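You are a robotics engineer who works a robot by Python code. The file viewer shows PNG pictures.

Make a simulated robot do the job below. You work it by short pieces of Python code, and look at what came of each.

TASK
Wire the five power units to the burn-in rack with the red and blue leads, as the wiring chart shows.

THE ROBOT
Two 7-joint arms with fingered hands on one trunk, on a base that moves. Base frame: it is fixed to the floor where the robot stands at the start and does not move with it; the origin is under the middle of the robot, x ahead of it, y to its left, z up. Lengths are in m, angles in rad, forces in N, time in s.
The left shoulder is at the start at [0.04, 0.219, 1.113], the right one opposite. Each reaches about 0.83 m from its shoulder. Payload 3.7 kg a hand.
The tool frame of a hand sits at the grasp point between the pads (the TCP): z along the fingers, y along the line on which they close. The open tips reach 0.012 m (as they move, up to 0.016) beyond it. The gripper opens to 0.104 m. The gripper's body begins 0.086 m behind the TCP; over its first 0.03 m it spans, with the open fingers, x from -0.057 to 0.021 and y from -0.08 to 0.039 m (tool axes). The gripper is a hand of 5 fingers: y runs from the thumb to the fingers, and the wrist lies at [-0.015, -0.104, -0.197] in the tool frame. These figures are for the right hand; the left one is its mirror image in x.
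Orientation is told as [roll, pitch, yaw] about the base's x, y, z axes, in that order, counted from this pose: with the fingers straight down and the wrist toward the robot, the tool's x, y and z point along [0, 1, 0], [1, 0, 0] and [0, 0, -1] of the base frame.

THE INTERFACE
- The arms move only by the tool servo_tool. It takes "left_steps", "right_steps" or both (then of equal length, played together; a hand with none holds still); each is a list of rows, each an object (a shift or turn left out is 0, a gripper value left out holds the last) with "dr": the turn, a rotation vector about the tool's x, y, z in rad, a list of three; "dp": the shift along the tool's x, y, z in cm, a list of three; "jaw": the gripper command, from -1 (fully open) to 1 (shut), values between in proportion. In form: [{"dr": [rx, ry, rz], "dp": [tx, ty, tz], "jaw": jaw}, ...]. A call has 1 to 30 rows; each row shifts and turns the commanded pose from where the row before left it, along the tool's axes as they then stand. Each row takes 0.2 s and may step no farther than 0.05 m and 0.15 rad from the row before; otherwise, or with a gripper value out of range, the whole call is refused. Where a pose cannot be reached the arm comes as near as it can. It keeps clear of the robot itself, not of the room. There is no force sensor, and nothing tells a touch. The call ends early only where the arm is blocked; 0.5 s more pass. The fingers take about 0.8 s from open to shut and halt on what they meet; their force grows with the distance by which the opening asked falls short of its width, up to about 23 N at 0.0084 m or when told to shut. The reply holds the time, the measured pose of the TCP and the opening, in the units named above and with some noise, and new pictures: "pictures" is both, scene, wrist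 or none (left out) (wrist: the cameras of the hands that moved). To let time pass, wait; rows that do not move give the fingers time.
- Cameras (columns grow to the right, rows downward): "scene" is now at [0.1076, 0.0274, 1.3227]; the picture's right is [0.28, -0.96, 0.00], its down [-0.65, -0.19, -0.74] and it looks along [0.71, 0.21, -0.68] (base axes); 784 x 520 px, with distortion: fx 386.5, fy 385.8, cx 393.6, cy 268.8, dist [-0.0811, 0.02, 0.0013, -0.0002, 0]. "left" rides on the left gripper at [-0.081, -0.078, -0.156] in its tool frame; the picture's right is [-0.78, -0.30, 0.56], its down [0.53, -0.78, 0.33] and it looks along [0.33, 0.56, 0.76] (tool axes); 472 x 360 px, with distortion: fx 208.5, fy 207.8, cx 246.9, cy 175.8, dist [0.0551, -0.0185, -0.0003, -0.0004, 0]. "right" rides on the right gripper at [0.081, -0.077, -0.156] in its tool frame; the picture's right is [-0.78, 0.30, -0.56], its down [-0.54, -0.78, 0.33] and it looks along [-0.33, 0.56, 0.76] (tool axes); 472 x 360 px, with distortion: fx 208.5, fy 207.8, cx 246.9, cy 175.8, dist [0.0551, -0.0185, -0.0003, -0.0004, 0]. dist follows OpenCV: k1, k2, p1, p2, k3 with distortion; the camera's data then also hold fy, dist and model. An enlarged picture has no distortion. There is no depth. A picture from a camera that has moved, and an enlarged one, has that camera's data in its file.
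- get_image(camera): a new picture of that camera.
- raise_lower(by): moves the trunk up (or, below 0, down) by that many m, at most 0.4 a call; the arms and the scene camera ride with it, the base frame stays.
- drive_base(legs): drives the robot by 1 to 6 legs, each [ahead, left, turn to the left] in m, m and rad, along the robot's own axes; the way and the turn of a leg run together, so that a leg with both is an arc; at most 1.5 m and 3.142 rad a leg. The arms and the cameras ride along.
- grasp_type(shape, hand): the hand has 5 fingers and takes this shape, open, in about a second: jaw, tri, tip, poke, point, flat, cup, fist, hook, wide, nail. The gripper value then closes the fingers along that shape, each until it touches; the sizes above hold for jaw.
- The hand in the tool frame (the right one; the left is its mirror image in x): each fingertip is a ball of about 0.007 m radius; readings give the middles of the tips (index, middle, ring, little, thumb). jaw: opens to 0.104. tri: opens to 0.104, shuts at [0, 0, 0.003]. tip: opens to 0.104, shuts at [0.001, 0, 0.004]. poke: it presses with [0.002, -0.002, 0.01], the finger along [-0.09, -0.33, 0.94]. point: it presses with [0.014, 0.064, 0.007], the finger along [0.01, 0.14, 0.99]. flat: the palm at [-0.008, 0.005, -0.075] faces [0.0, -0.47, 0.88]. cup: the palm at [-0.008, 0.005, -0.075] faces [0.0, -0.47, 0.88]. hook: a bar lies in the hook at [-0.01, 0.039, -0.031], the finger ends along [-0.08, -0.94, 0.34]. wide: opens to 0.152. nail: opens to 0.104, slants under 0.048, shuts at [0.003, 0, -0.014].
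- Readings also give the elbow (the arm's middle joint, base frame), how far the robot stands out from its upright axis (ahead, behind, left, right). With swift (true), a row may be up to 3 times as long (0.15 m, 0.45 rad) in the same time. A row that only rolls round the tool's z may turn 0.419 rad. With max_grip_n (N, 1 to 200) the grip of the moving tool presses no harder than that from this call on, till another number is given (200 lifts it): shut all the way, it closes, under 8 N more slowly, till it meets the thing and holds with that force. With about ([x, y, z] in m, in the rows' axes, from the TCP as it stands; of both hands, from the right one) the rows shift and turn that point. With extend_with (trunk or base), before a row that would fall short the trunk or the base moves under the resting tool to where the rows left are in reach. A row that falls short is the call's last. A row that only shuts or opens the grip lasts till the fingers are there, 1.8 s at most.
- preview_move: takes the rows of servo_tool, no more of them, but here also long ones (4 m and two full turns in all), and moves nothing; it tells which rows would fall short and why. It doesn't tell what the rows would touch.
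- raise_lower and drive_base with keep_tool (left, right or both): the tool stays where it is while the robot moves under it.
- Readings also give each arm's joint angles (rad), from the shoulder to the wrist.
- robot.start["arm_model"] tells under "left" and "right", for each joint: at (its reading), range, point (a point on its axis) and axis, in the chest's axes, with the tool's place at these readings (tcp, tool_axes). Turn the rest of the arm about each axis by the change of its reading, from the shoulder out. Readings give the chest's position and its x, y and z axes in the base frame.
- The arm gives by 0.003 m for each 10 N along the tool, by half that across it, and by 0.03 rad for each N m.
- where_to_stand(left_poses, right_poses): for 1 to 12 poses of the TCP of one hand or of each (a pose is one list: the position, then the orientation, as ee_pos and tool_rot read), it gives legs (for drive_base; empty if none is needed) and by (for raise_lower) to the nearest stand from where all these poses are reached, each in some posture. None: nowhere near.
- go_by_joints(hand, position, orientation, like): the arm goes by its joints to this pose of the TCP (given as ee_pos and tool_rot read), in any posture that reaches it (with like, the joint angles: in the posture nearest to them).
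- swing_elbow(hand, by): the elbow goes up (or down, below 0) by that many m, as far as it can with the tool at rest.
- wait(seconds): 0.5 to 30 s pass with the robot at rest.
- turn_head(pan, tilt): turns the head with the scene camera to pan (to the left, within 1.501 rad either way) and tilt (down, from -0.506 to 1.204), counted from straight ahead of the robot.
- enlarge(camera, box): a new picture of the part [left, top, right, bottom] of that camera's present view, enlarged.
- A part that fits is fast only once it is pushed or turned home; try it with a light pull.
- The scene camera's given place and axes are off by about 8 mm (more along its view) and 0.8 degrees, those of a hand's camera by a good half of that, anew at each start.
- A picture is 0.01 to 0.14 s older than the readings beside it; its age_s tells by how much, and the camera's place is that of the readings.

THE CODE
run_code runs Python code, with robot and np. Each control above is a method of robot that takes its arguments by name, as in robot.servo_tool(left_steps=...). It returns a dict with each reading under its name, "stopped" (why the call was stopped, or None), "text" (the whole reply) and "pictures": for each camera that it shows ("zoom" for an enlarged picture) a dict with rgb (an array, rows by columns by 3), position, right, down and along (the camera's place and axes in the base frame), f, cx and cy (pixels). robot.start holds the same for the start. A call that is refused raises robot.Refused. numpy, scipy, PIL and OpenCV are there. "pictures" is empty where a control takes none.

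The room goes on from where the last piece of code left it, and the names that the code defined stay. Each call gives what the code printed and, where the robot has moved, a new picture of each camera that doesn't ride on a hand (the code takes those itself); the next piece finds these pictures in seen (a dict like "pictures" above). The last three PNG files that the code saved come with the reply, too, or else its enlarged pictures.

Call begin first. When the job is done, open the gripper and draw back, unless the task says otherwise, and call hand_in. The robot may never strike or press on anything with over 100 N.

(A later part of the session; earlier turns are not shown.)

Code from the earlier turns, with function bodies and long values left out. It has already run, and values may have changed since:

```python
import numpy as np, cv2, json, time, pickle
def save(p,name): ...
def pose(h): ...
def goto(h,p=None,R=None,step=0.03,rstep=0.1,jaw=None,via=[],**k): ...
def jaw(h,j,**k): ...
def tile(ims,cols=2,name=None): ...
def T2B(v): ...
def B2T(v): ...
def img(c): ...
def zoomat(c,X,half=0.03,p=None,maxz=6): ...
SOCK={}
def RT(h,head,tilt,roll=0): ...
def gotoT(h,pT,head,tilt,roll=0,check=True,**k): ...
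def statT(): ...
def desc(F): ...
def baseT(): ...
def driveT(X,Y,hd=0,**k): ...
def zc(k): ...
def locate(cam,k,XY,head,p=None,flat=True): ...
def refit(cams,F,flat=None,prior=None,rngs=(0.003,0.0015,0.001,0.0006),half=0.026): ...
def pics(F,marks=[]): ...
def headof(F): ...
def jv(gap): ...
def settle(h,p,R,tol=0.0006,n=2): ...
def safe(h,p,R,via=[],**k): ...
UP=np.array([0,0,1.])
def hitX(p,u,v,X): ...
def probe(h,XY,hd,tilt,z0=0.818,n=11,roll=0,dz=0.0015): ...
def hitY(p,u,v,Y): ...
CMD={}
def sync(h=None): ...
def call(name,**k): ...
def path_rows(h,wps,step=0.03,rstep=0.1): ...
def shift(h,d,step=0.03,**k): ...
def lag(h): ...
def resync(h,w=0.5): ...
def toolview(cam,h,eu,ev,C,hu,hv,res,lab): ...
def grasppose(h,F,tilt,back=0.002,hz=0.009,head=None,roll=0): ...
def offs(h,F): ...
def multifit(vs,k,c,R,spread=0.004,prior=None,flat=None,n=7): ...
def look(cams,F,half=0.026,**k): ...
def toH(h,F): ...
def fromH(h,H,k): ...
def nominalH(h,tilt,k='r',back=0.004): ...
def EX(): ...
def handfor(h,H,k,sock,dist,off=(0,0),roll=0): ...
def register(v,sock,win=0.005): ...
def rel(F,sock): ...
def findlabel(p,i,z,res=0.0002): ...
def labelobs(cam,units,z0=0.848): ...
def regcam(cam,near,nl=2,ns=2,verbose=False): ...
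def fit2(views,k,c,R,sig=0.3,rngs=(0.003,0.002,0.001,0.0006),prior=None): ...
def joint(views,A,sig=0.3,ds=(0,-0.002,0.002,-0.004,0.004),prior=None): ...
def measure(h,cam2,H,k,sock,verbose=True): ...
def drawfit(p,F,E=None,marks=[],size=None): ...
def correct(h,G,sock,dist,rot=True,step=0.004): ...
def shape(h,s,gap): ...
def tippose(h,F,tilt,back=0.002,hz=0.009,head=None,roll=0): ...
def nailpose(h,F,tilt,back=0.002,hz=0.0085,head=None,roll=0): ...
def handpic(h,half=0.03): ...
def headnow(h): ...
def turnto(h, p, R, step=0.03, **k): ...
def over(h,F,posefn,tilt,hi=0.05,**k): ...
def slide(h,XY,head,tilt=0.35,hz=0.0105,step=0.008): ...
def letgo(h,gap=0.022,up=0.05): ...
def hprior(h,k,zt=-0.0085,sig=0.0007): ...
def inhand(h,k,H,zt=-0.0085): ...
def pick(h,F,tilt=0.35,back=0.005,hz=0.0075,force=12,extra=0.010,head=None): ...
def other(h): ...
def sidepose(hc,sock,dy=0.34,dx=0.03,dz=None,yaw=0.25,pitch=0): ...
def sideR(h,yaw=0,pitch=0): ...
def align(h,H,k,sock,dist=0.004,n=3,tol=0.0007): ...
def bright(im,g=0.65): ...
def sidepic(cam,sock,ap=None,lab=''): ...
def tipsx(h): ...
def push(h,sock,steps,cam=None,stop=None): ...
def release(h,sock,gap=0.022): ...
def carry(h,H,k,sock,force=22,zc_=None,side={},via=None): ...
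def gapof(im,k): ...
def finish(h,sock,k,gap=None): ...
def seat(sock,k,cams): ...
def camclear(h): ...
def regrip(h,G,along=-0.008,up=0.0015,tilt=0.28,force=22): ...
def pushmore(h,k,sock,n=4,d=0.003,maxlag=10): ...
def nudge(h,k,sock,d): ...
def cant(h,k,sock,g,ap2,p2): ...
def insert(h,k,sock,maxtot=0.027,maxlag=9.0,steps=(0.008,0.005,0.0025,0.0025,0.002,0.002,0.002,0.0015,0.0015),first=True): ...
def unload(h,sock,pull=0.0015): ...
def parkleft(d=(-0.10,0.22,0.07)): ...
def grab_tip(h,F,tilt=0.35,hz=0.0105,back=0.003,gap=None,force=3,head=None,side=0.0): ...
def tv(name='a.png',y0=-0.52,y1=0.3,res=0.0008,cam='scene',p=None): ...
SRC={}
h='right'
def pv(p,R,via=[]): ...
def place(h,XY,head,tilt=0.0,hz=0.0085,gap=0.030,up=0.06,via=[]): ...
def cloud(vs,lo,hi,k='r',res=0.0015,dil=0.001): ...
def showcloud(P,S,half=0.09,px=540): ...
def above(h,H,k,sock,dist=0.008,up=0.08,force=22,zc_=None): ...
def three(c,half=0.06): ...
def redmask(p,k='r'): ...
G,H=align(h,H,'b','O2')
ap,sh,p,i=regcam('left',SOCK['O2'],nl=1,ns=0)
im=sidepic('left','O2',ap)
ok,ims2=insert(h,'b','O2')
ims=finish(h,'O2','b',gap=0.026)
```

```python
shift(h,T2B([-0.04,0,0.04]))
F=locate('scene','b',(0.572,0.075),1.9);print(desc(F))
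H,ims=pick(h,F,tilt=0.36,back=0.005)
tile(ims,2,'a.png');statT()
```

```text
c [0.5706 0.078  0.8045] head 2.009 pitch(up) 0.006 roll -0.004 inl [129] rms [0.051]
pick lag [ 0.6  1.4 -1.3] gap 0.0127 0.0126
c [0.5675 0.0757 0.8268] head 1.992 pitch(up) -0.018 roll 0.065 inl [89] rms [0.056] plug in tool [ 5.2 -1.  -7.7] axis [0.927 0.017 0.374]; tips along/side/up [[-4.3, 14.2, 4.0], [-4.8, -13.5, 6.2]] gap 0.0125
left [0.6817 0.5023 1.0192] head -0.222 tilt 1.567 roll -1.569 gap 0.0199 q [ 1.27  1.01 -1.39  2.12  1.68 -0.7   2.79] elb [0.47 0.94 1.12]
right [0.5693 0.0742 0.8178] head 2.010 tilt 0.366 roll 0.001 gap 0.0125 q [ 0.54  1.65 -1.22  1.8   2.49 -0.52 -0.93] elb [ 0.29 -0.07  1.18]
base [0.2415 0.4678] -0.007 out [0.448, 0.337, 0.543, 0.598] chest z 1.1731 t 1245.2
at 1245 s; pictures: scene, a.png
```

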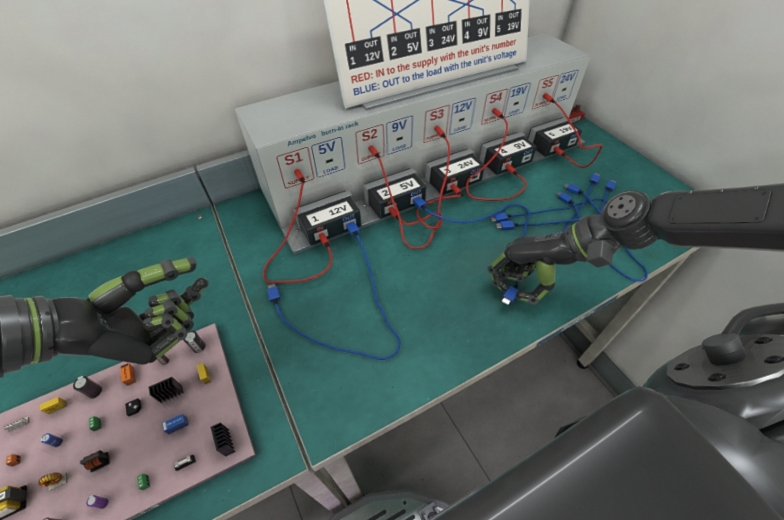

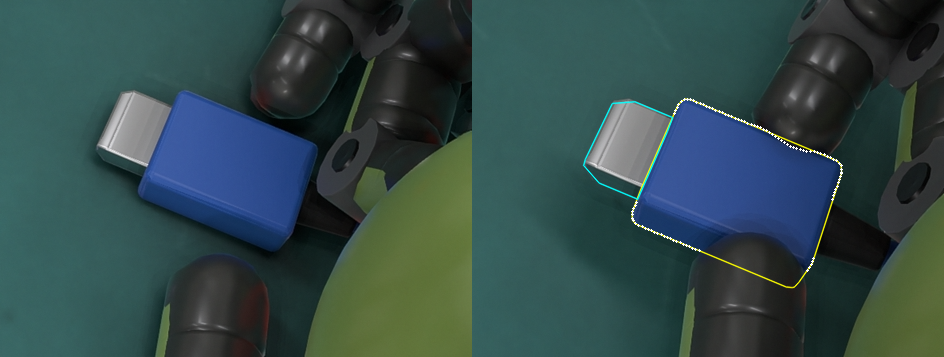

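```python
jaw(h,1,max_grip_n=20);shift(h,UP*0.05,step=0.015)
safe(h,T2B([0.66,0.10,0.91]),RT(h,0.9,0.36),via=[(T2B([0.60,0.09,0.90]),RT(h,1.5,0.36))],step=0.02);statT()
driveT(0.245,0.61)
H=carry(h,H,'b','L1',zc_=0.925,force=22,side=dict(dz=0.15,dx=0.04))
G,H=align(h,H,'b','L1');print(camclear(h));statT()
tile(pics(G,[SOCK['L1']]),2,'a.png')
```

```text
left [0.6817 0.5024 1.0192] head -0.276 tilt 1.568 roll -1.569 gap 0.0199 q [ 1.28  1.01 -1.41  2.12  1.68 -0.69  2.79] elb [0.47 0.95 1.12]
right [0.6602 0.0991 0.9106] head 0.907 tilt 0.360 roll 0.002 gap 0.0105 q [ 0.76  1.58 -1.1   2.26  0.65 -0.96  1.81] elb [ 0.3  -0.07  1.17]
base [0.2415 0.4678] -0.007 out [0.46, 0.336, 0.543, 0.604] chest z 1.1742 t 1251.2
!! goto err right [-0.0018  0.0006 -0.003 ] [-0.003  -0.0022  0.0007]
tip-sock [-39.   -0.4   2.2] yaw 0.028 pitch 0.025 roll 0.001 inl [79] plug in tool [ 4.3 -1.1 -6.4] axis [ 0.937 -0.008  0.35 ]; tips along/side/up [[-3.4, 13.7, 5.6], [-4.1, -13.1, 7.9]] gap 0.0103
right ['lab1:2', 'lab2:1', 'lab3:4'] shift [-0.8  0.   0. ] res 0.03 | left ['lab1:3', 'lab2:2'] shift [-0.3  0.   0.8] res 0.14
   tip-sock [-11.    0.2  -0.4] yaw 0.004 pitch -0.002 roll -0.019 inl [77, 61] off [0.4  0.14] H [ 6.3 -1.2 -5.9] [ 0.936 -0.015  0.352]
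right ['lab1:2', 'lab2:1', 'lab3:4'] shift [ 0.   0.9 -0.9] res 0.10 | left ['lab1:3', 'lab2:3'] shift [-0.2  0.   0.7] res 0.15
   tip-sock [-3.9 -1.  -0.1] yaw -0.007 pitch -0.023 roll -0.010 inl [79, 58] off [ 0.1  -0.04] H [ 6.2  0.  -7.3] [ 0.929 -0.005  0.371]
right ['lab1:2', 'lab2:1', 'lab3:4'] shift [ 0.5  0.7 -0.5] res 0.11 | left ['lab1:3', 'lab2:3'] shift [-0.2 -0.   0.8] res 0.14
   tip-sock [-3.8 -1.3 -0.6] yaw -0.007 pitch -0.001 roll -0.001 inl [79, 60] off [0.18 0.07] H [ 5.9 -0.2 -6.4] [ 0.929 -0.006  0.37 ]
right ['lab1:2', 'lab2:1', 'lab3:4'] shift [-0.1  0.3 -0.3] res 0.05 | left ['lab1:3', 'lab2:3'] shift [-0.3 -0.   0.8] res 0.14
   tip-sock [-3.8  0.8  0.2] yaw -0.008 pitch -0.006 roll -0.000 inl [79, 60] off [-0.02  0.09] H [ 6.5 -0.9 -6.8] [ 0.927 -0.003  0.375]
53.9
left [0.8428 0.4136 1.    ] head -0.167 tilt 1.567 roll -1.569 gap 0.0199 q [ 1.33  0.1  -1.39  1.1   1.68 -0.74  2.64] elb [0.6  0.83 1.1 ]
right [0.8964 0.2443 0.9204] head -0.011 tilt 0.378 roll -0.036 gap 0.0104 q [ 1.16  0.56 -1.06  1.19  0.37 -1.7   2.11] elb [0.54 0.23 1.07]
base [0.2434 0.6102] -0.006 out [0.66, 0.335, 0.301, 0.452] chest z 1.1741 t 1264.3
at 1264 s; pictures: scene, a.png
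```

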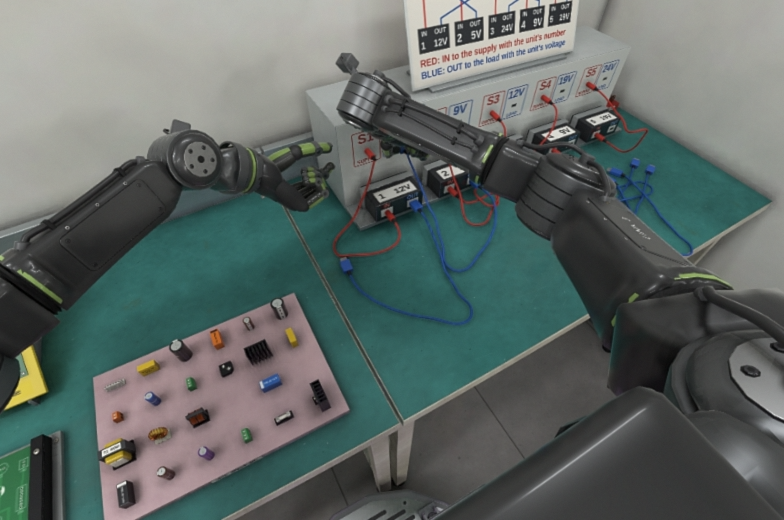

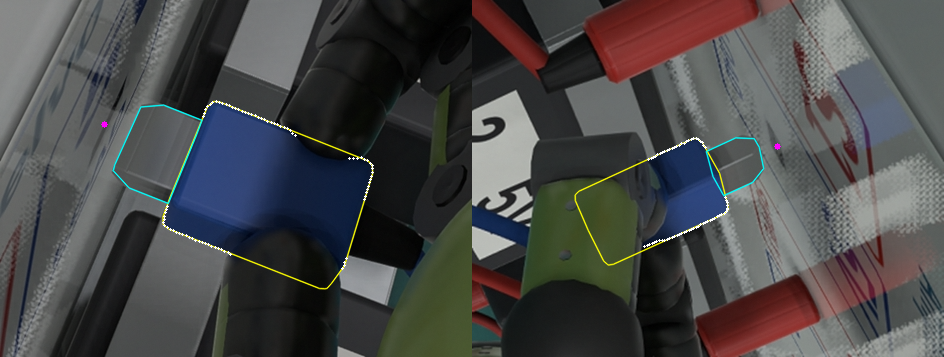

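```python
src='''
def avgalign(h,H,k,sock,n=3,dist=0.0035):
    es=[]
    for i in range(n):
        G,H=measure(h,other(h),H,k,sock,verbose=False);es.append(B2T(G['tip']-SOCK[sock]))
    es=np.array(es);e=np.median(es,0);print((es*1000).round(1).tolist(),rel(G,sock))
    shift(h,T2B([-e[0]-dist,-e[1],-e[2]]));call('wait',seconds=0.5);return G,H
'''
open('lib28.py','w').write(src);exec(src)
G,H=avgalign(h,H,'b','L1')
ok,ims2=insert(h,'b','L1');print(ok);tile(ims2+[handpic(h)],2,'a.png')
```

```text
[[-3.8, 0.8, 0.2], [-3.8, 0.8, 0.2], [-3.8, 0.8, 0.1]] tip-sock [-3.8  0.8  0.1] yaw -0.007 pitch -0.007 roll -0.000 inl [80, 60]
tot 8.0 lag [ 1.6  1.5 -0.4] gap 6.0 f 0.0108 
tot 13.0 lag [ 4.1  2.6 -1.1] gap 4.0 f 0.0109 yaw 0.061 pitch -0.032 inl [56, 26]
tot 15.5 lag [3.1 3.  0.5] gap 0.375 f 0.011 
tot 18.0 lag [3.1 3.3 0.2] gap -0.5 f 0.011 
True
at 1271 s; pictures: scene, a.png
```

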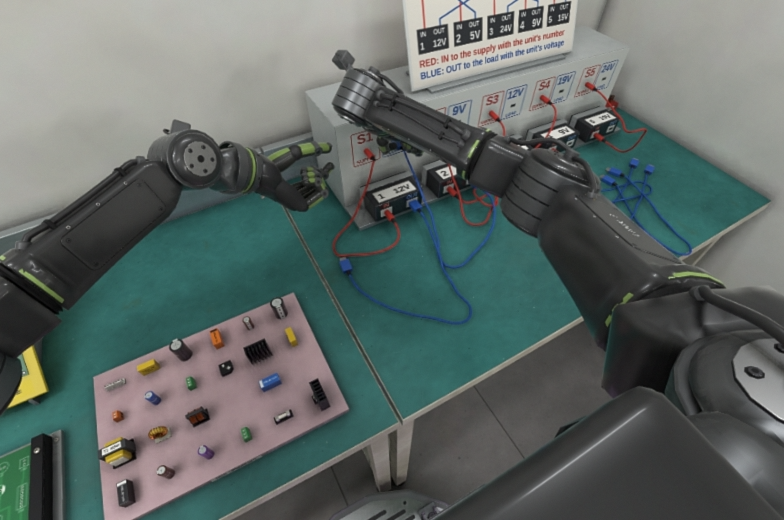

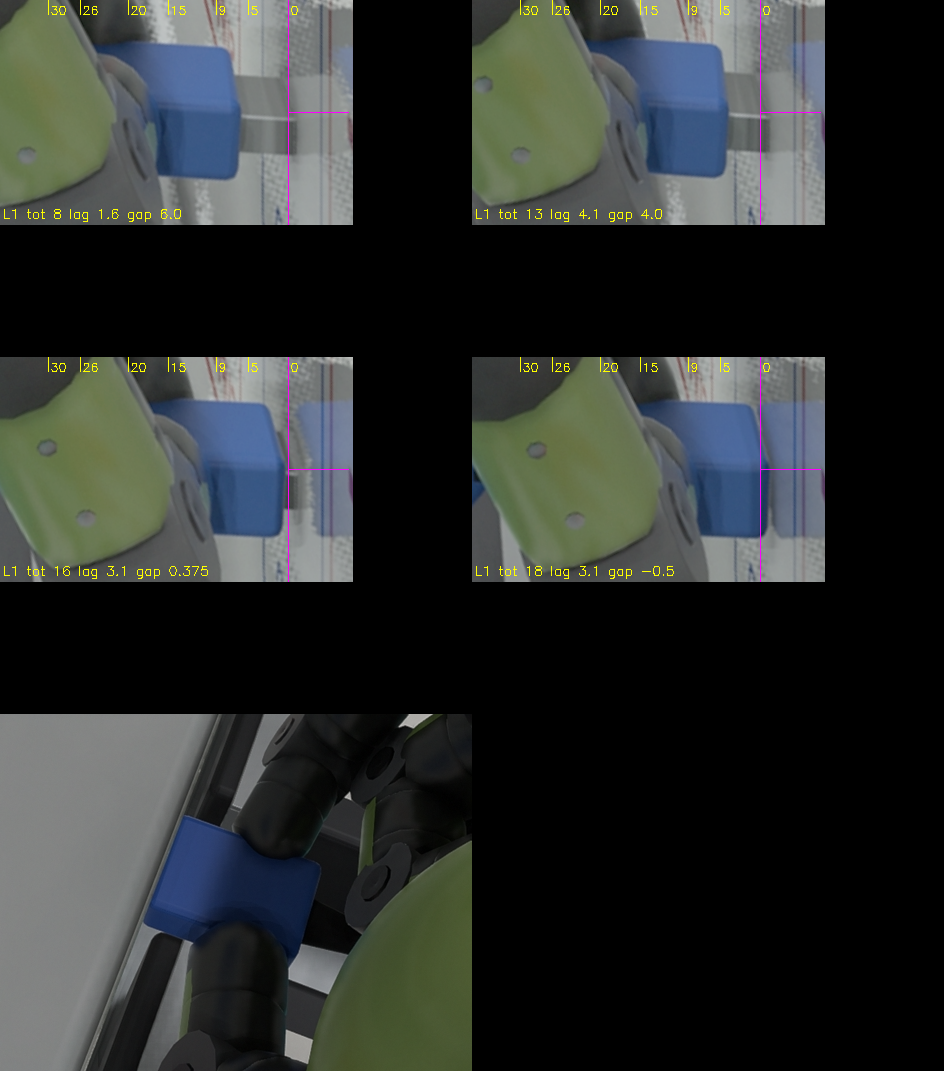

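```python
shift(h,T2B([0.002,-0.001,0]));call('wait',seconds=0.5);print(lag(h))
ims=finish(h,'L1','b',gap=0.024)
tile(ims,2,'a.png');parkleft((-0.15,0.2,0.05))
```

```text
[ 5.2  1.9  0.5  2.7 -1.4  6.3]
pull [-1.1 -0.1  0.5]
open 0.0244
L1 front gap mm 0.01 tip-sock [ 9.  -1.2 -0.8] yaw -0.021 pitch -0.003 roll 0.000 inl [127, 134]
!! goto err left [ 0.0031  0.0014 -0.002 ] [-0.0027 -0.0008  0.0007]
at 1282 s; pictures: scene, a.png
```

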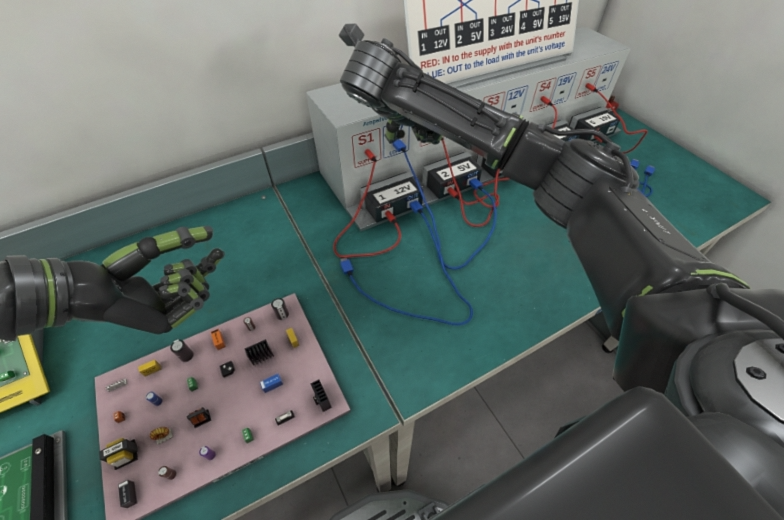

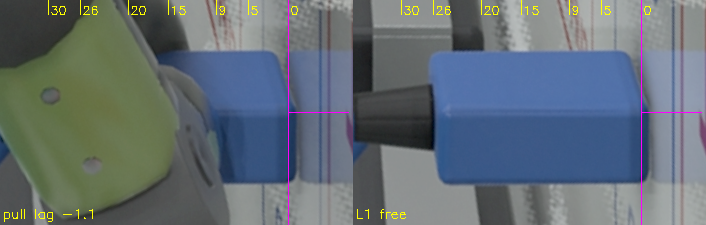

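```python
gotoT(h,[0.74,0.18,1.0],0.4,0.3)
driveT(0.24,0.17)
call('wait',seconds=0.5)
t=tv('a.png',-0.52,0.3,0.0007);statT()
```

```text
left [0.6898 0.1707 1.0524] head -0.204 tilt 1.565 roll -1.568 gap 0.0199 q [ 1.37  0.91 -1.39  2.1   1.64 -0.74  2.93] elb [0.49 0.62 1.14]
right [ 0.7377 -0.2626  0.9999] head 0.404 tilt 0.302 roll -0.001 gap 0.0244 q [ 1.03  1.25 -0.88  1.97  0.78 -1.65  1.81] elb [ 0.39 -0.35  1.12]
base [0.2431 0.1622] -0.003 out [0.518, 0.337, 0.523, 0.59] chest z 1.1726 t 1287.0
at 1287 s; pictures: scene, a.png
```

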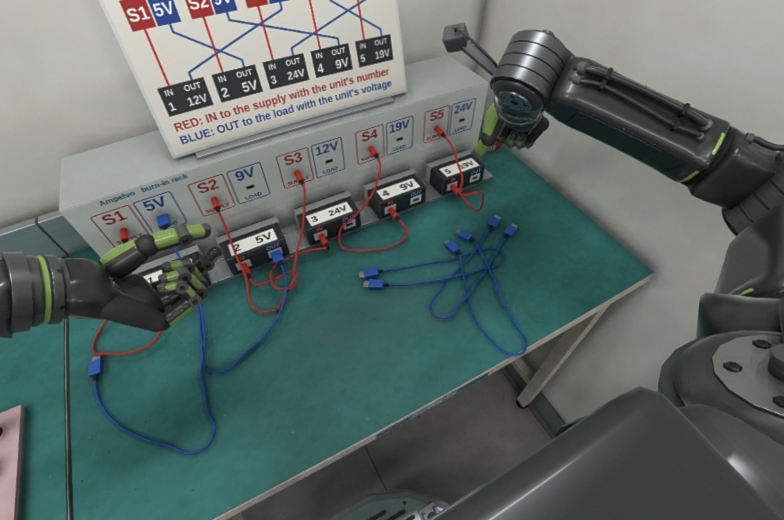

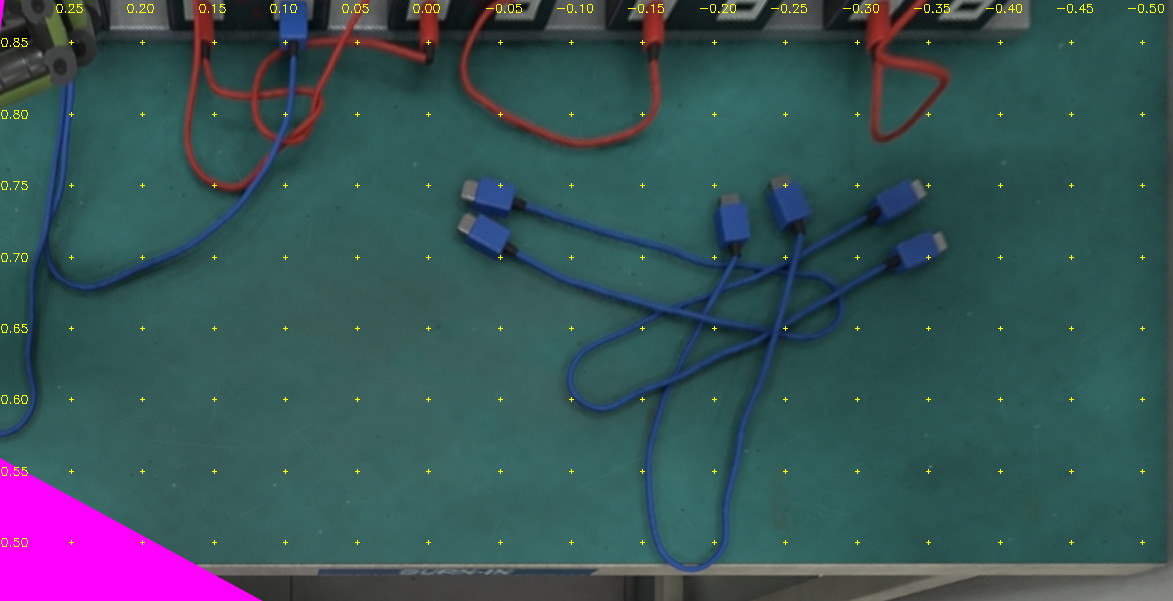

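```python
Cl=locate('scene','b',(0.721,-0.209),0.05);Cr=locate('scene','b',(0.735,-0.248),0.27);print(desc(Cl));print(desc(Cr))
G=grab_tip(h,Cl,tilt=0.3,gap=0.024)
a=handpic(h)
slide(h,(0.742,-0.170),0.45,0.3)
letgo(h,gap=0.04)
b=handpic(h,0.07)
tile([a,b],2,'a.png')
```

```text
c [ 0.7204 -0.211   0.8045] head 0.129 pitch(up) -0.029 roll 0.006 inl [121] rms [0.079]
c [ 0.7342 -0.2507  0.8045] head 0.393 pitch(up) -0.029 roll 0.016 inl [118] rms [0.081]
tip grab gap 0.0122 [ 0.4 -1.5  0.2  0.9  1.1  2.4]
slid gap 0.0121 [ 1.  -2.1 -1.  -0.5 -1.3  0.1]
at 1299 s; pictures: scene, a.png
```

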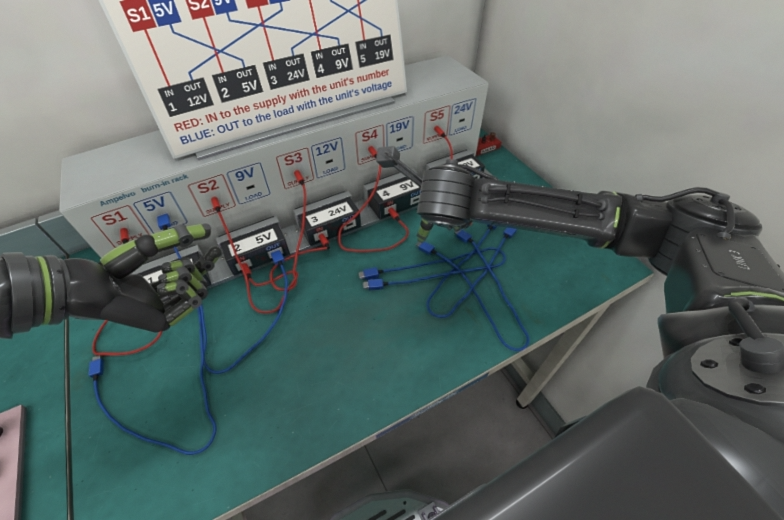

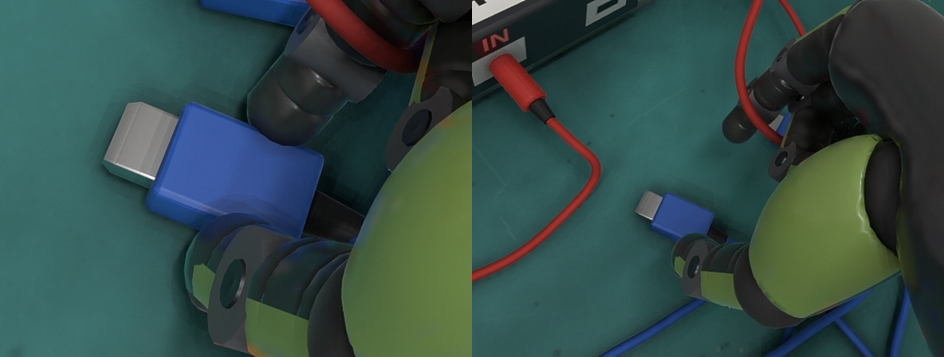

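```python
ims=[img('right')]
for i in range(3):
    shift(h,T2B([0,0.008,0.025]),step=0.01);call('wait',seconds=0.5);ims.append(img('right'))
tile(ims,2,'a.png');statT()
```

```text
left [0.6884 0.171  1.0518] head -0.164 tilt 1.567 roll -1.569 gap 0.0199 q [ 1.37  0.91 -1.39  2.1   1.64 -0.74  2.94] elb [0.49 0.62 1.13]
right [ 0.7412 -0.1455  0.9387] head 0.449 tilt 0.303 roll 0.003 gap 0.0408 q [ 0.98  0.98 -1.02  2.06  0.59 -1.8   2.04] elb [ 0.45 -0.31  1.08]
base [0.2431 0.1621] -0.003 out [0.523, 0.337, 0.524, 0.548] chest z 1.1721 t 1304.1
at 1304 s; pictures: scene, a.png
```

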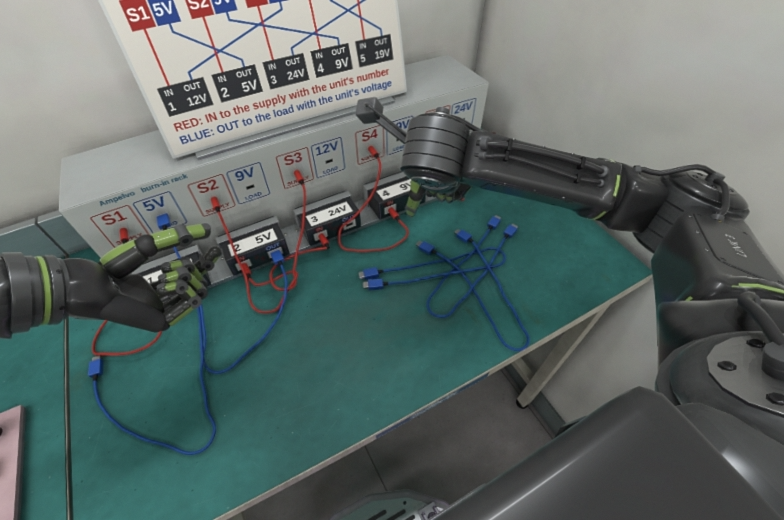

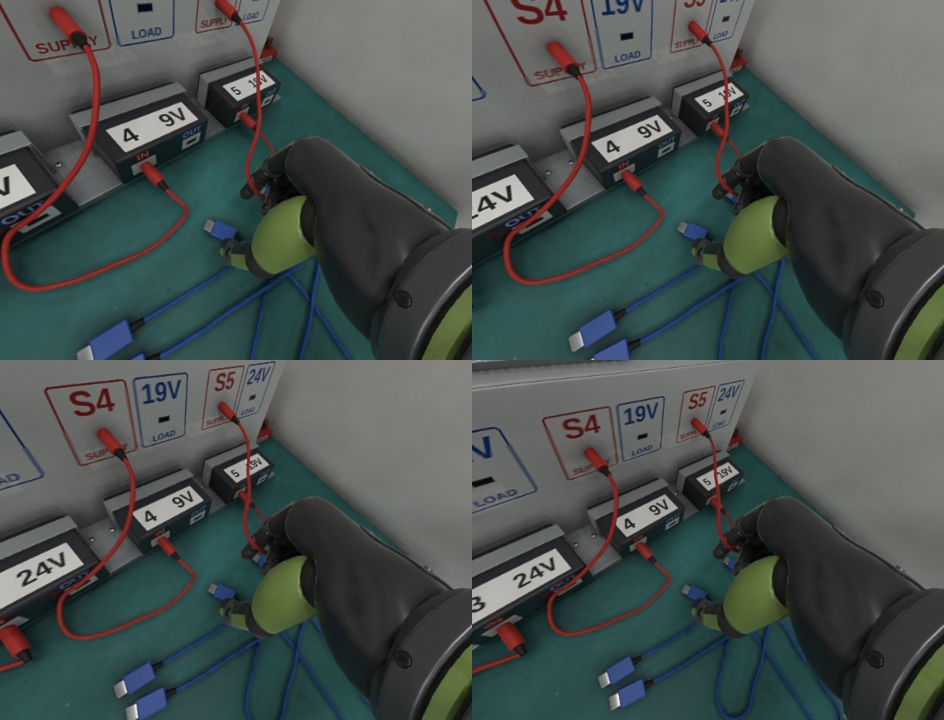

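```python
p,R=pose(h);c=p+R@[0,0.03,-0.02]
tile([zoomat('right',c,0.045),zoomat('left',c,0.07),cv2.resize(zoomat('scene',c,0.07)['rgb'],(543,360))],3,'a.png')
```

```text
at 1304 s; pictures: a.png
```

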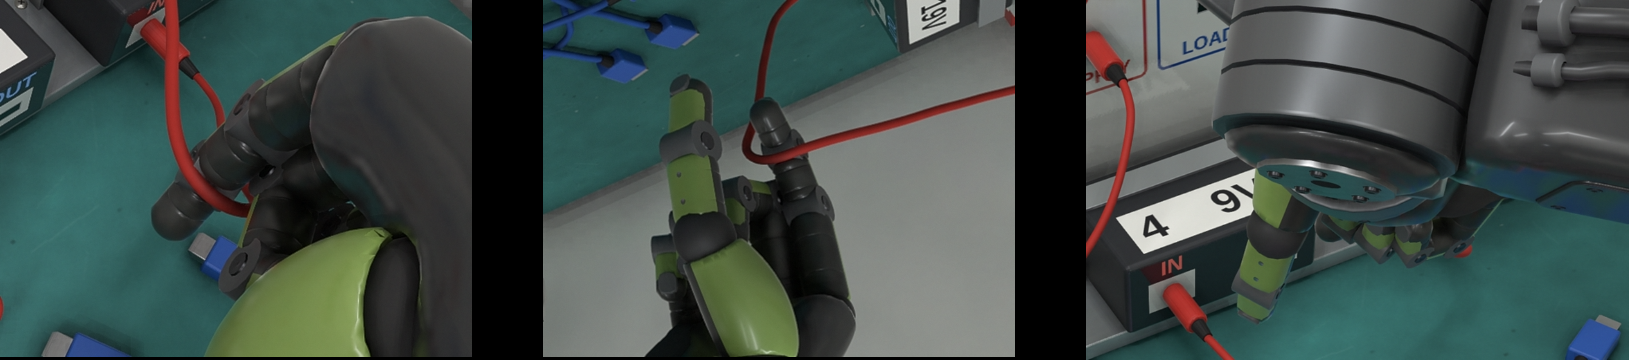

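```python
jaw(h,-1);call('wait',seconds=0.5)
p,R=pose(h);c=p+R@[0,0.04,-0.02];ims=[zoomat('left',c,0.08),img('right')]
shift(h,T2B([0.025,-0.03,0.03]),step=0.01);call('wait',seconds=0.5)
p,R=pose(h);c=p+R@[0,0.04,0.0];ims+=[zoomat('left',c,0.08),img('right')]
tile(ims,2,'a.png')
```

```text
at 1316 s; pictures: scene, a.png
```

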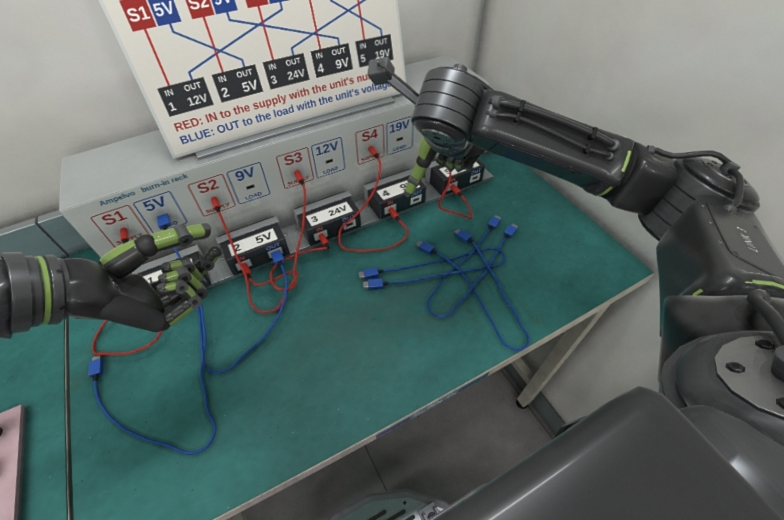

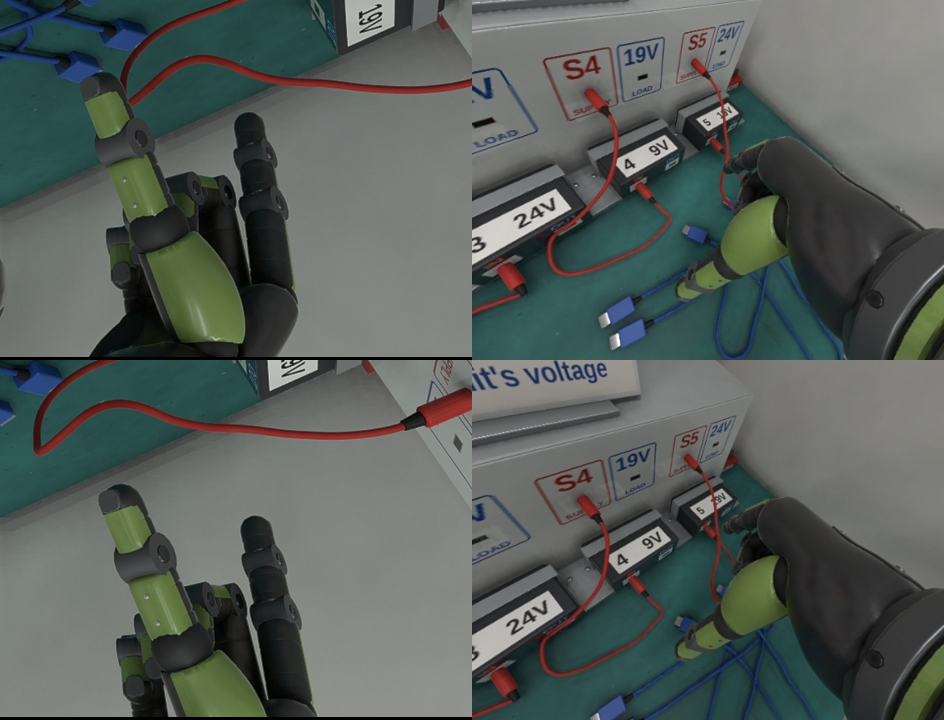

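```python
gotoT(h,[0.76,-0.36,1.02],0.4,0.3);call('wait',seconds=0.5)
c=T2B([0.78,-0.28,0.86]);vs=[zoomat(cam,c,0.10) for cam in['scene','left','right']]
S=np.array([0.82,-0.28,0.84])
P=cloud(vs,[0.66,-0.38,0.80],[0.92,-0.18,0.95],res=0.002,dil=0.002);print(len(P))
save(showcloud(P,S,half=0.13),'a.png');tile([cv2.resize(vs[0]['rgb'],(543,360))]+vs[1:],3,'b.png')
```

```text
3258
at 1325 s; pictures: scene, a.png, b.png
```

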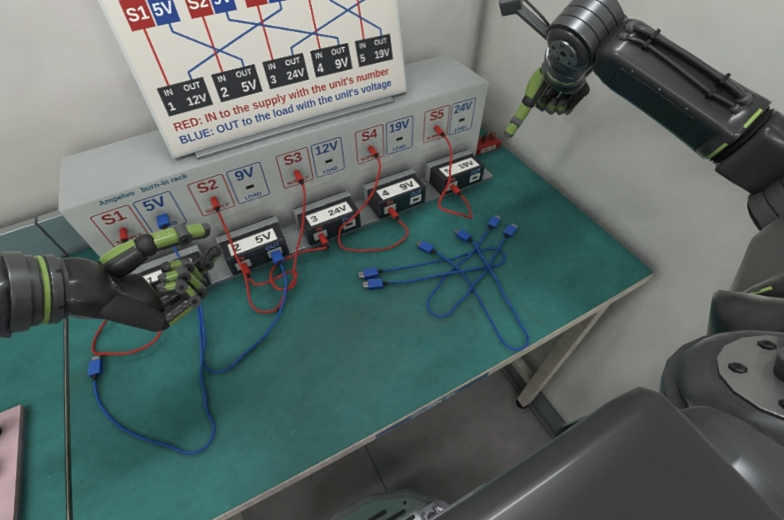

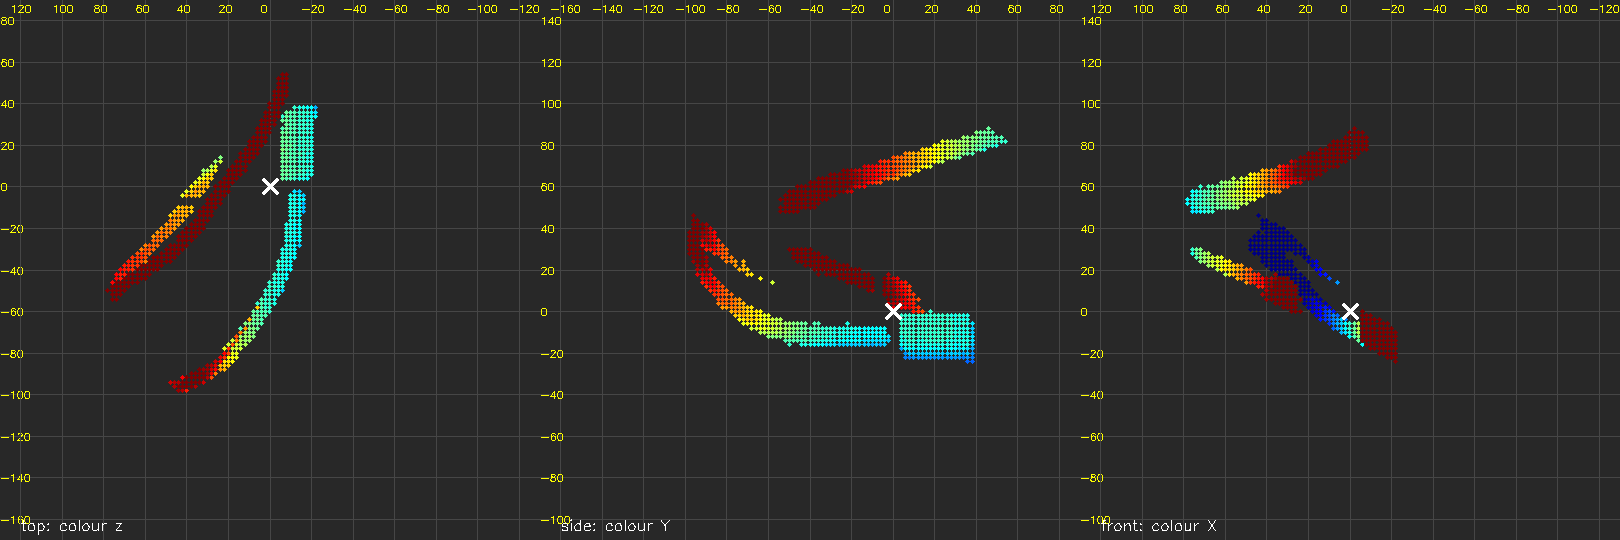

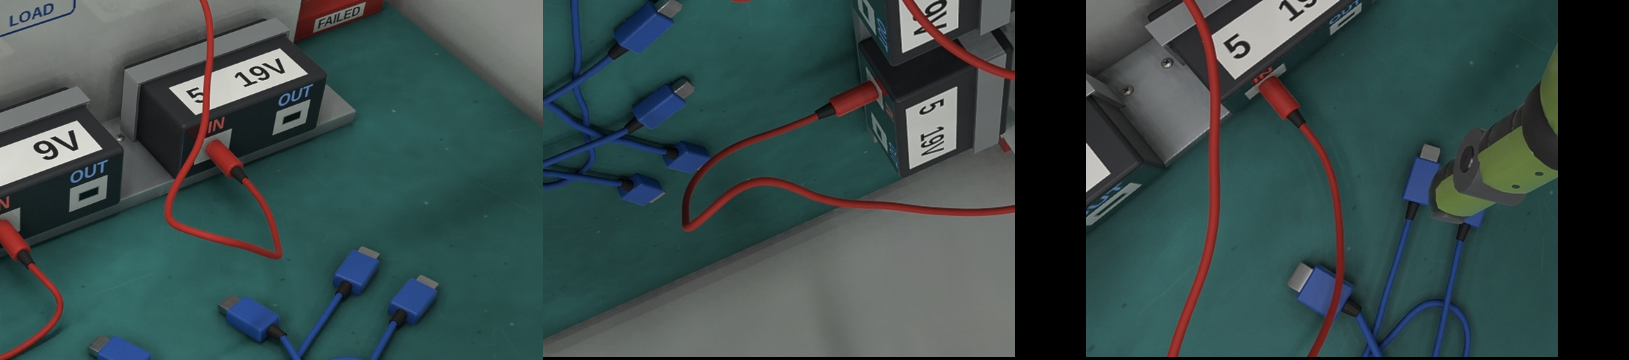

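```python
src='''
APP={'d':None}
def over(h,F,posefn,tilt,hi=0.05,**k):
    p,R=posefn(h,F,tilt,**k);d=APP['d'];APP['d']=None
    if CMD[h][0][2]<p[2]+hi-0.01: shift(h,UP*(p[2]+hi-CMD[h][0][2]))
    if d is None: turnto(h,p+UP*hi,R)
    else:
        d=T2B([d[0],d[1],0]);turnto(h,p+d+UP*max(hi,CMD[h][0][2]-p[2]-0.03),R);goto(h,p+d+UP*0.018,R,step=0.02)
    goto(h,p+UP*0.016,R,step=0.02 if d is None else 0.012);resync(h,0.5)
    G=look([h],F,flat=zc(F['k']),spread=0.002,n=3)
    if G['inl'][0]<45 or np.linalg.norm(G['c']-F['c'])>0.004: print('own view weak',desc(G));G=F
    return G
'''
open('lib29.py','w').write(src);exec(src)
Cr=locate('scene','b',(0.735,-0.248),0.3);print(desc(Cr))
gotoT(h,[0.66,-0.30,0.97],0.4,0.3)
APP['d']=(-0.08,-0.01)
H,ims=pick(h,Cr,tilt=0.3,back=0.003,force=10)
tile(ims+[img('right'),zoomat('left',Cr['c']+UP*0.05,0.1)],2,'a.png')
```

```text
c [ 0.735  -0.2479  0.8045] head 0.277 pitch(up) -0.067 roll 0.011 inl [129] rms [0.06]
pick lag [-0.1 -0.9 -0.6] gap 0.0125 0.0124
c [ 0.7346 -0.2451  0.8284] head 0.272 pitch(up) -0.092 roll -0.002 inl [96] rms [0.063] plug in tool [  3.5  -0.1 -10.4] axis [0.923 0.035 0.383]; tips along/side/up [[-0.7, 12.6, 2.9], [-3.0, -15.7, 4.0]] gap 0.0123
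at 1345 s; pictures: scene, a.png
```

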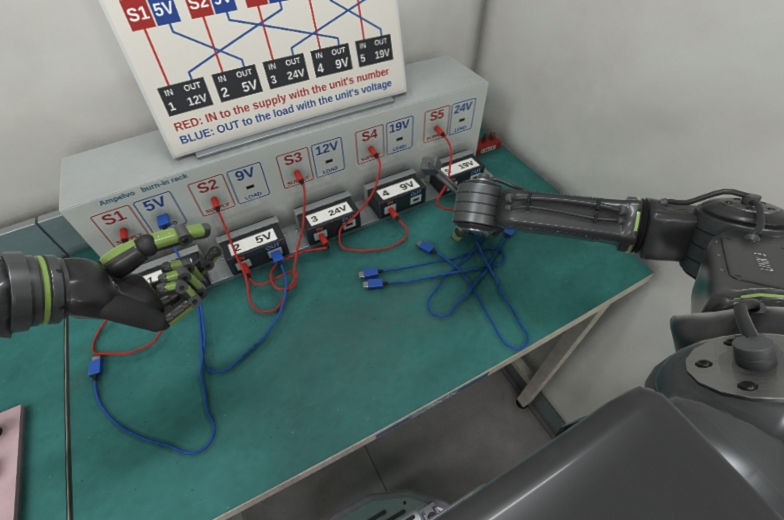

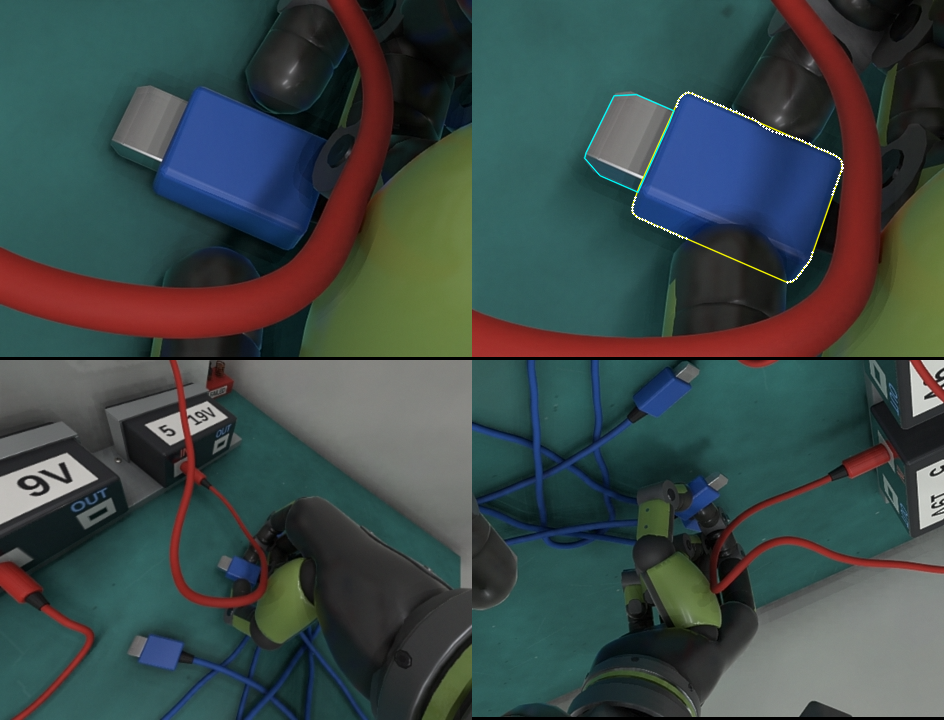

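```python
shift(h,T2B([-0.07,0,0.035]),step=0.012)
safe(h,T2B([0.66,-0.24,0.92]),RT(h,0.6,0.3),step=0.02)
driveT(0.15,0.27)
statT()
via=[(T2B([0.55,-0.05,0.92]),RT(h,1.2,0.25))]
p,R=T2B([0.535,0.08,0.87]),RT(h,1.6,0.2)
print(pv(p,R,via));safe(h,p,R,via=via,step=0.02)
tv('a.png',-0.52,0.3,0.0008)
```

```text
left [0.5954 0.2802 1.0516] head -0.455 tilt 1.570 roll -1.570 gap 0.0199 q [ 1.37  0.91 -1.39  2.1   1.65 -0.74  2.93] elb [0.4  0.73 1.13]
right [ 0.5673 -0.1297  0.9221] head 0.603 tilt 0.298 roll -0.002 gap 0.0122 q [ 0.78  1.53 -1.02  2.26  0.67 -1.29  1.97] elb [ 0.22 -0.26  1.16]
base [0.1503 0.2692] -0.001 out [0.455, 0.338, 0.524, 0.603] chest z 1.1714 t 1350.0
every row is in reach
at 1354 s; pictures: scene, a.png
```

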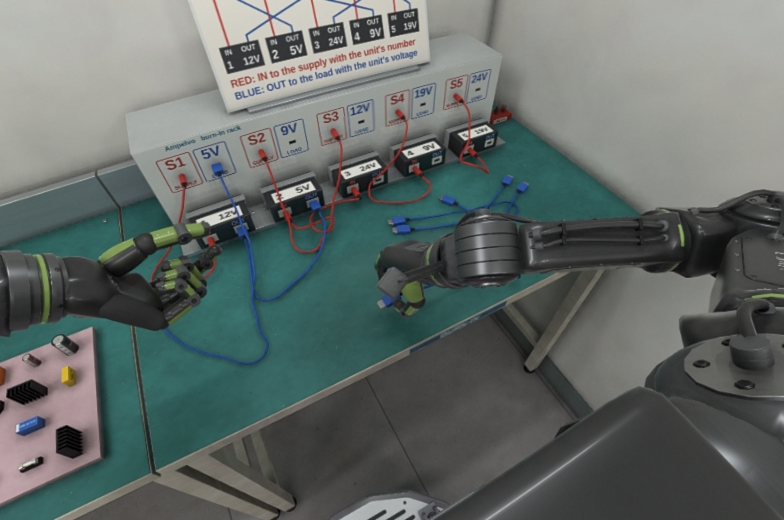

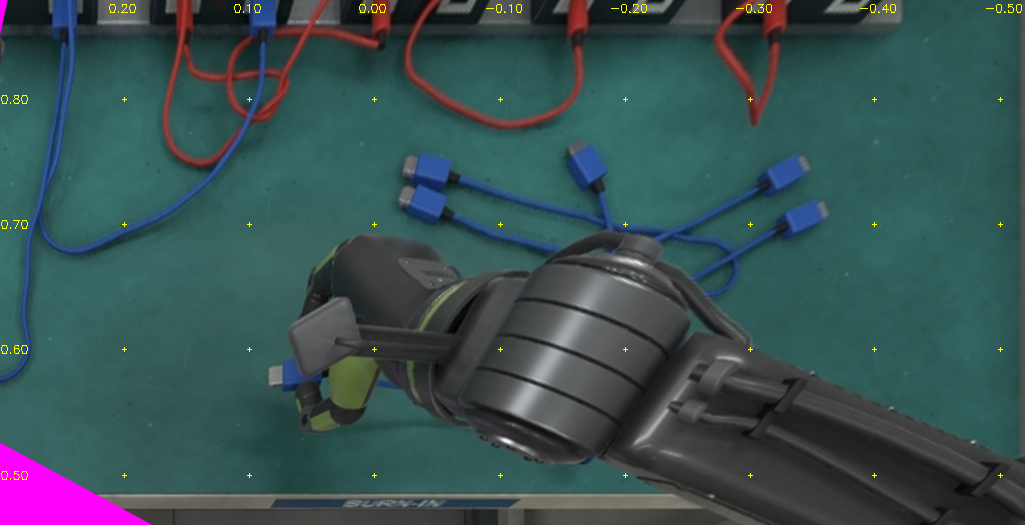

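```python
im=place(h,(0.538,0.10),1.6,tilt=0.3,gap=0.046,up=0.05)
b=handpic(h,0.07)
tile([im,b,img('left')],3,'a.png')
```

```text
place lag [-0.7 -1.2 -0.7] 0.0123
at 1361 s; pictures: scene, a.png
```

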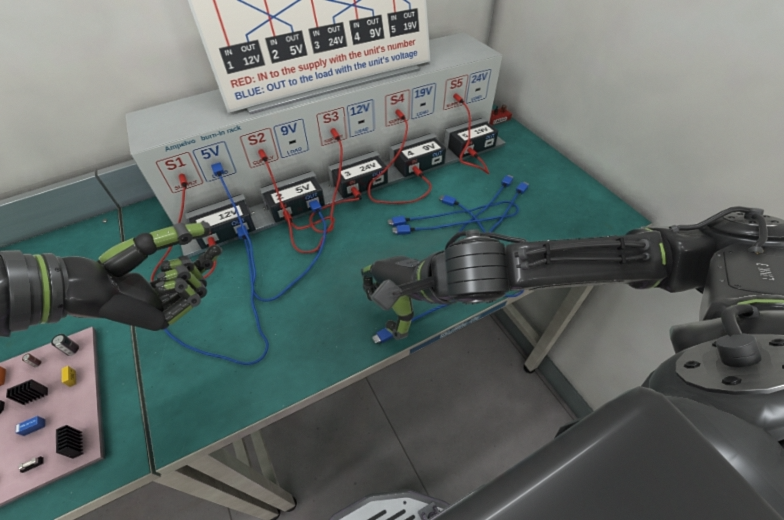

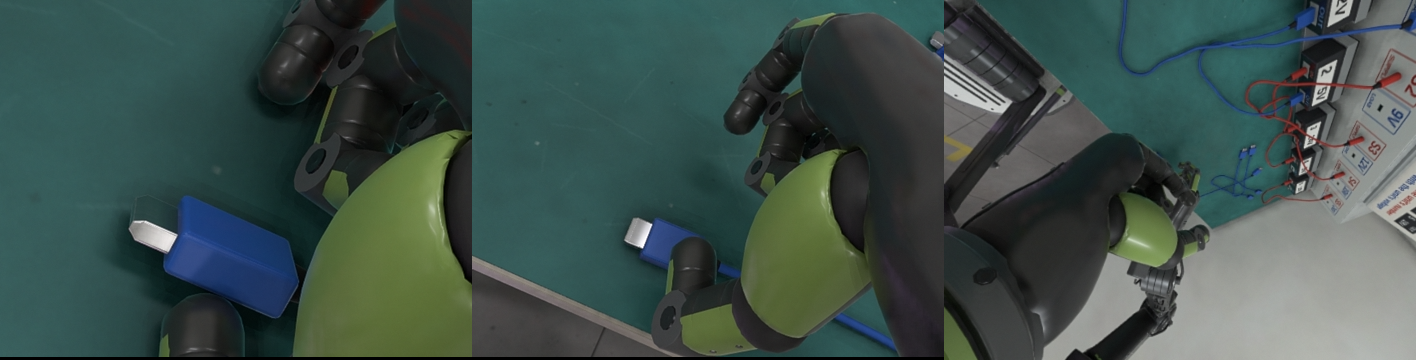

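```python
shift(h,UP*0.06)
gotoT(h,[0.60,-0.22,0.98],1.0,0.1)
driveT(0.24,0.17);call('wait',seconds=0.5)
tv('a.png',-0.52,0.2,0.0007);statT()
```

```text
left [0.6861 0.181  1.0522] head -3.081 tilt -1.572 roll -1.571 gap 0.0199 q [ 1.37  0.91 -1.39  2.1   1.64 -0.74  2.93] elb [0.49 0.63 1.14]
right [ 0.6914 -0.3204  0.979 ] head 1.003 tilt 0.103 roll 0.005 gap 0.0472 q [ 0.87  1.59 -0.87  1.9   1.1  -1.1   1.04] elb [ 0.3  -0.36  1.18]
base [0.2437 0.1707] 0.001 out [0.509, 0.336, 0.523, 0.598] chest z 1.1739 t 1367.7
at 1368 s; pictures: scene, a.png
```

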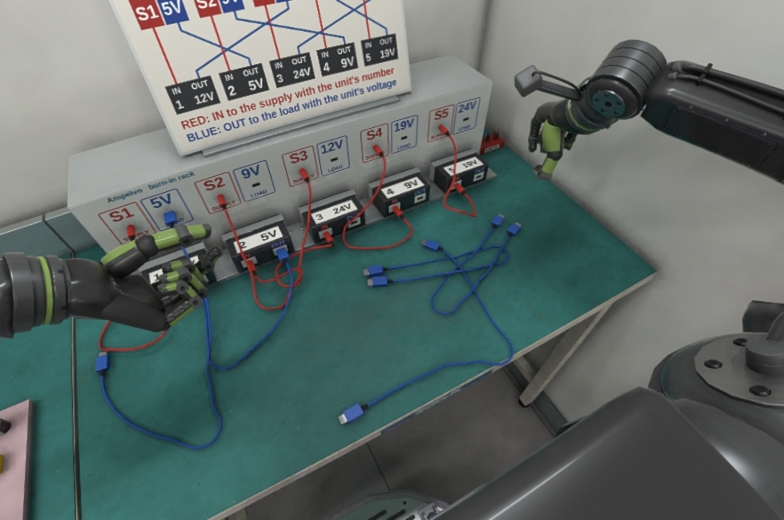

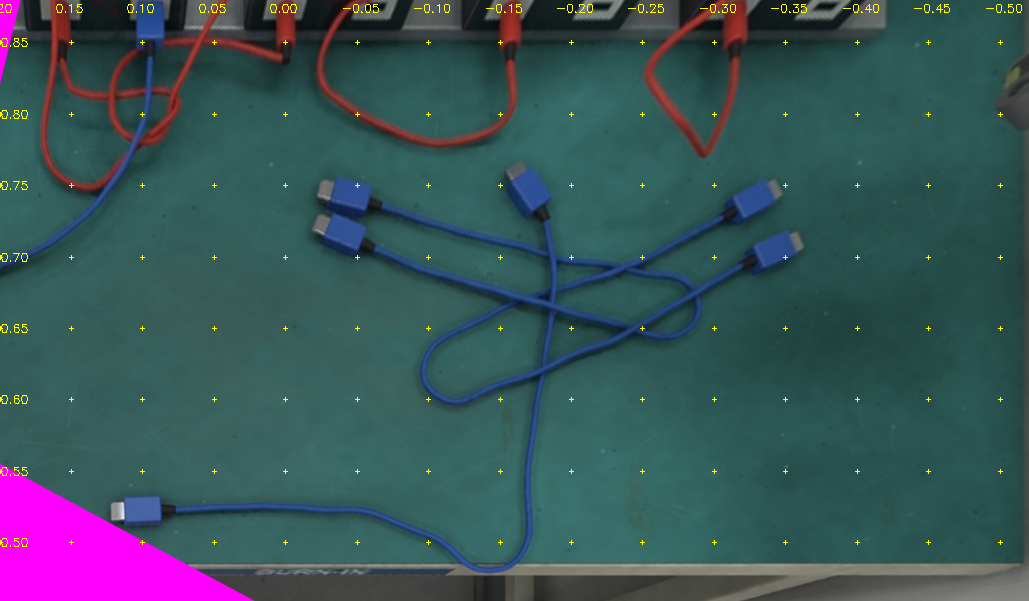

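```python
Dr=locate('scene','b',(0.700,-0.337),-1.1);Dl=locate('scene','b',(0.736,-0.323),-1.1);print(desc(Dr));print(desc(Dl))
hd=headof(Dr)+np.pi
G=grab_tip(h,Dr,tilt=0.0,gap=0.022,back=0.0,head=hd)
a=handpic(h)
slide(h,(0.645,-0.36),1.6,0.0)
letgo(h,gap=0.04)
b=handpic(h,0.07)
tile([a,b,img('right')],3,'a.png')
```

```text
c [ 0.7016 -0.338   0.8045] head -1.168 pitch(up) -0.007 roll -0.002 inl [125] rms [0.05]
c [ 0.7367 -0.3238  0.8045] head -1.080 pitch(up) -0.008 roll -0.002 inl [124] rms [0.047]
!! goto err right [-0.0005 -0.0014  0.0033] [0.0052 0.0047 0.001 ]
tip grab gap 0.0137 [0.1 1.2 0.5 4.4 5.1 4. ]
slid gap 0.0141 [-0.1  0.2 -0.3 -1.9 -2.1 -5.9]
at 1381 s; pictures: scene, a.png
```

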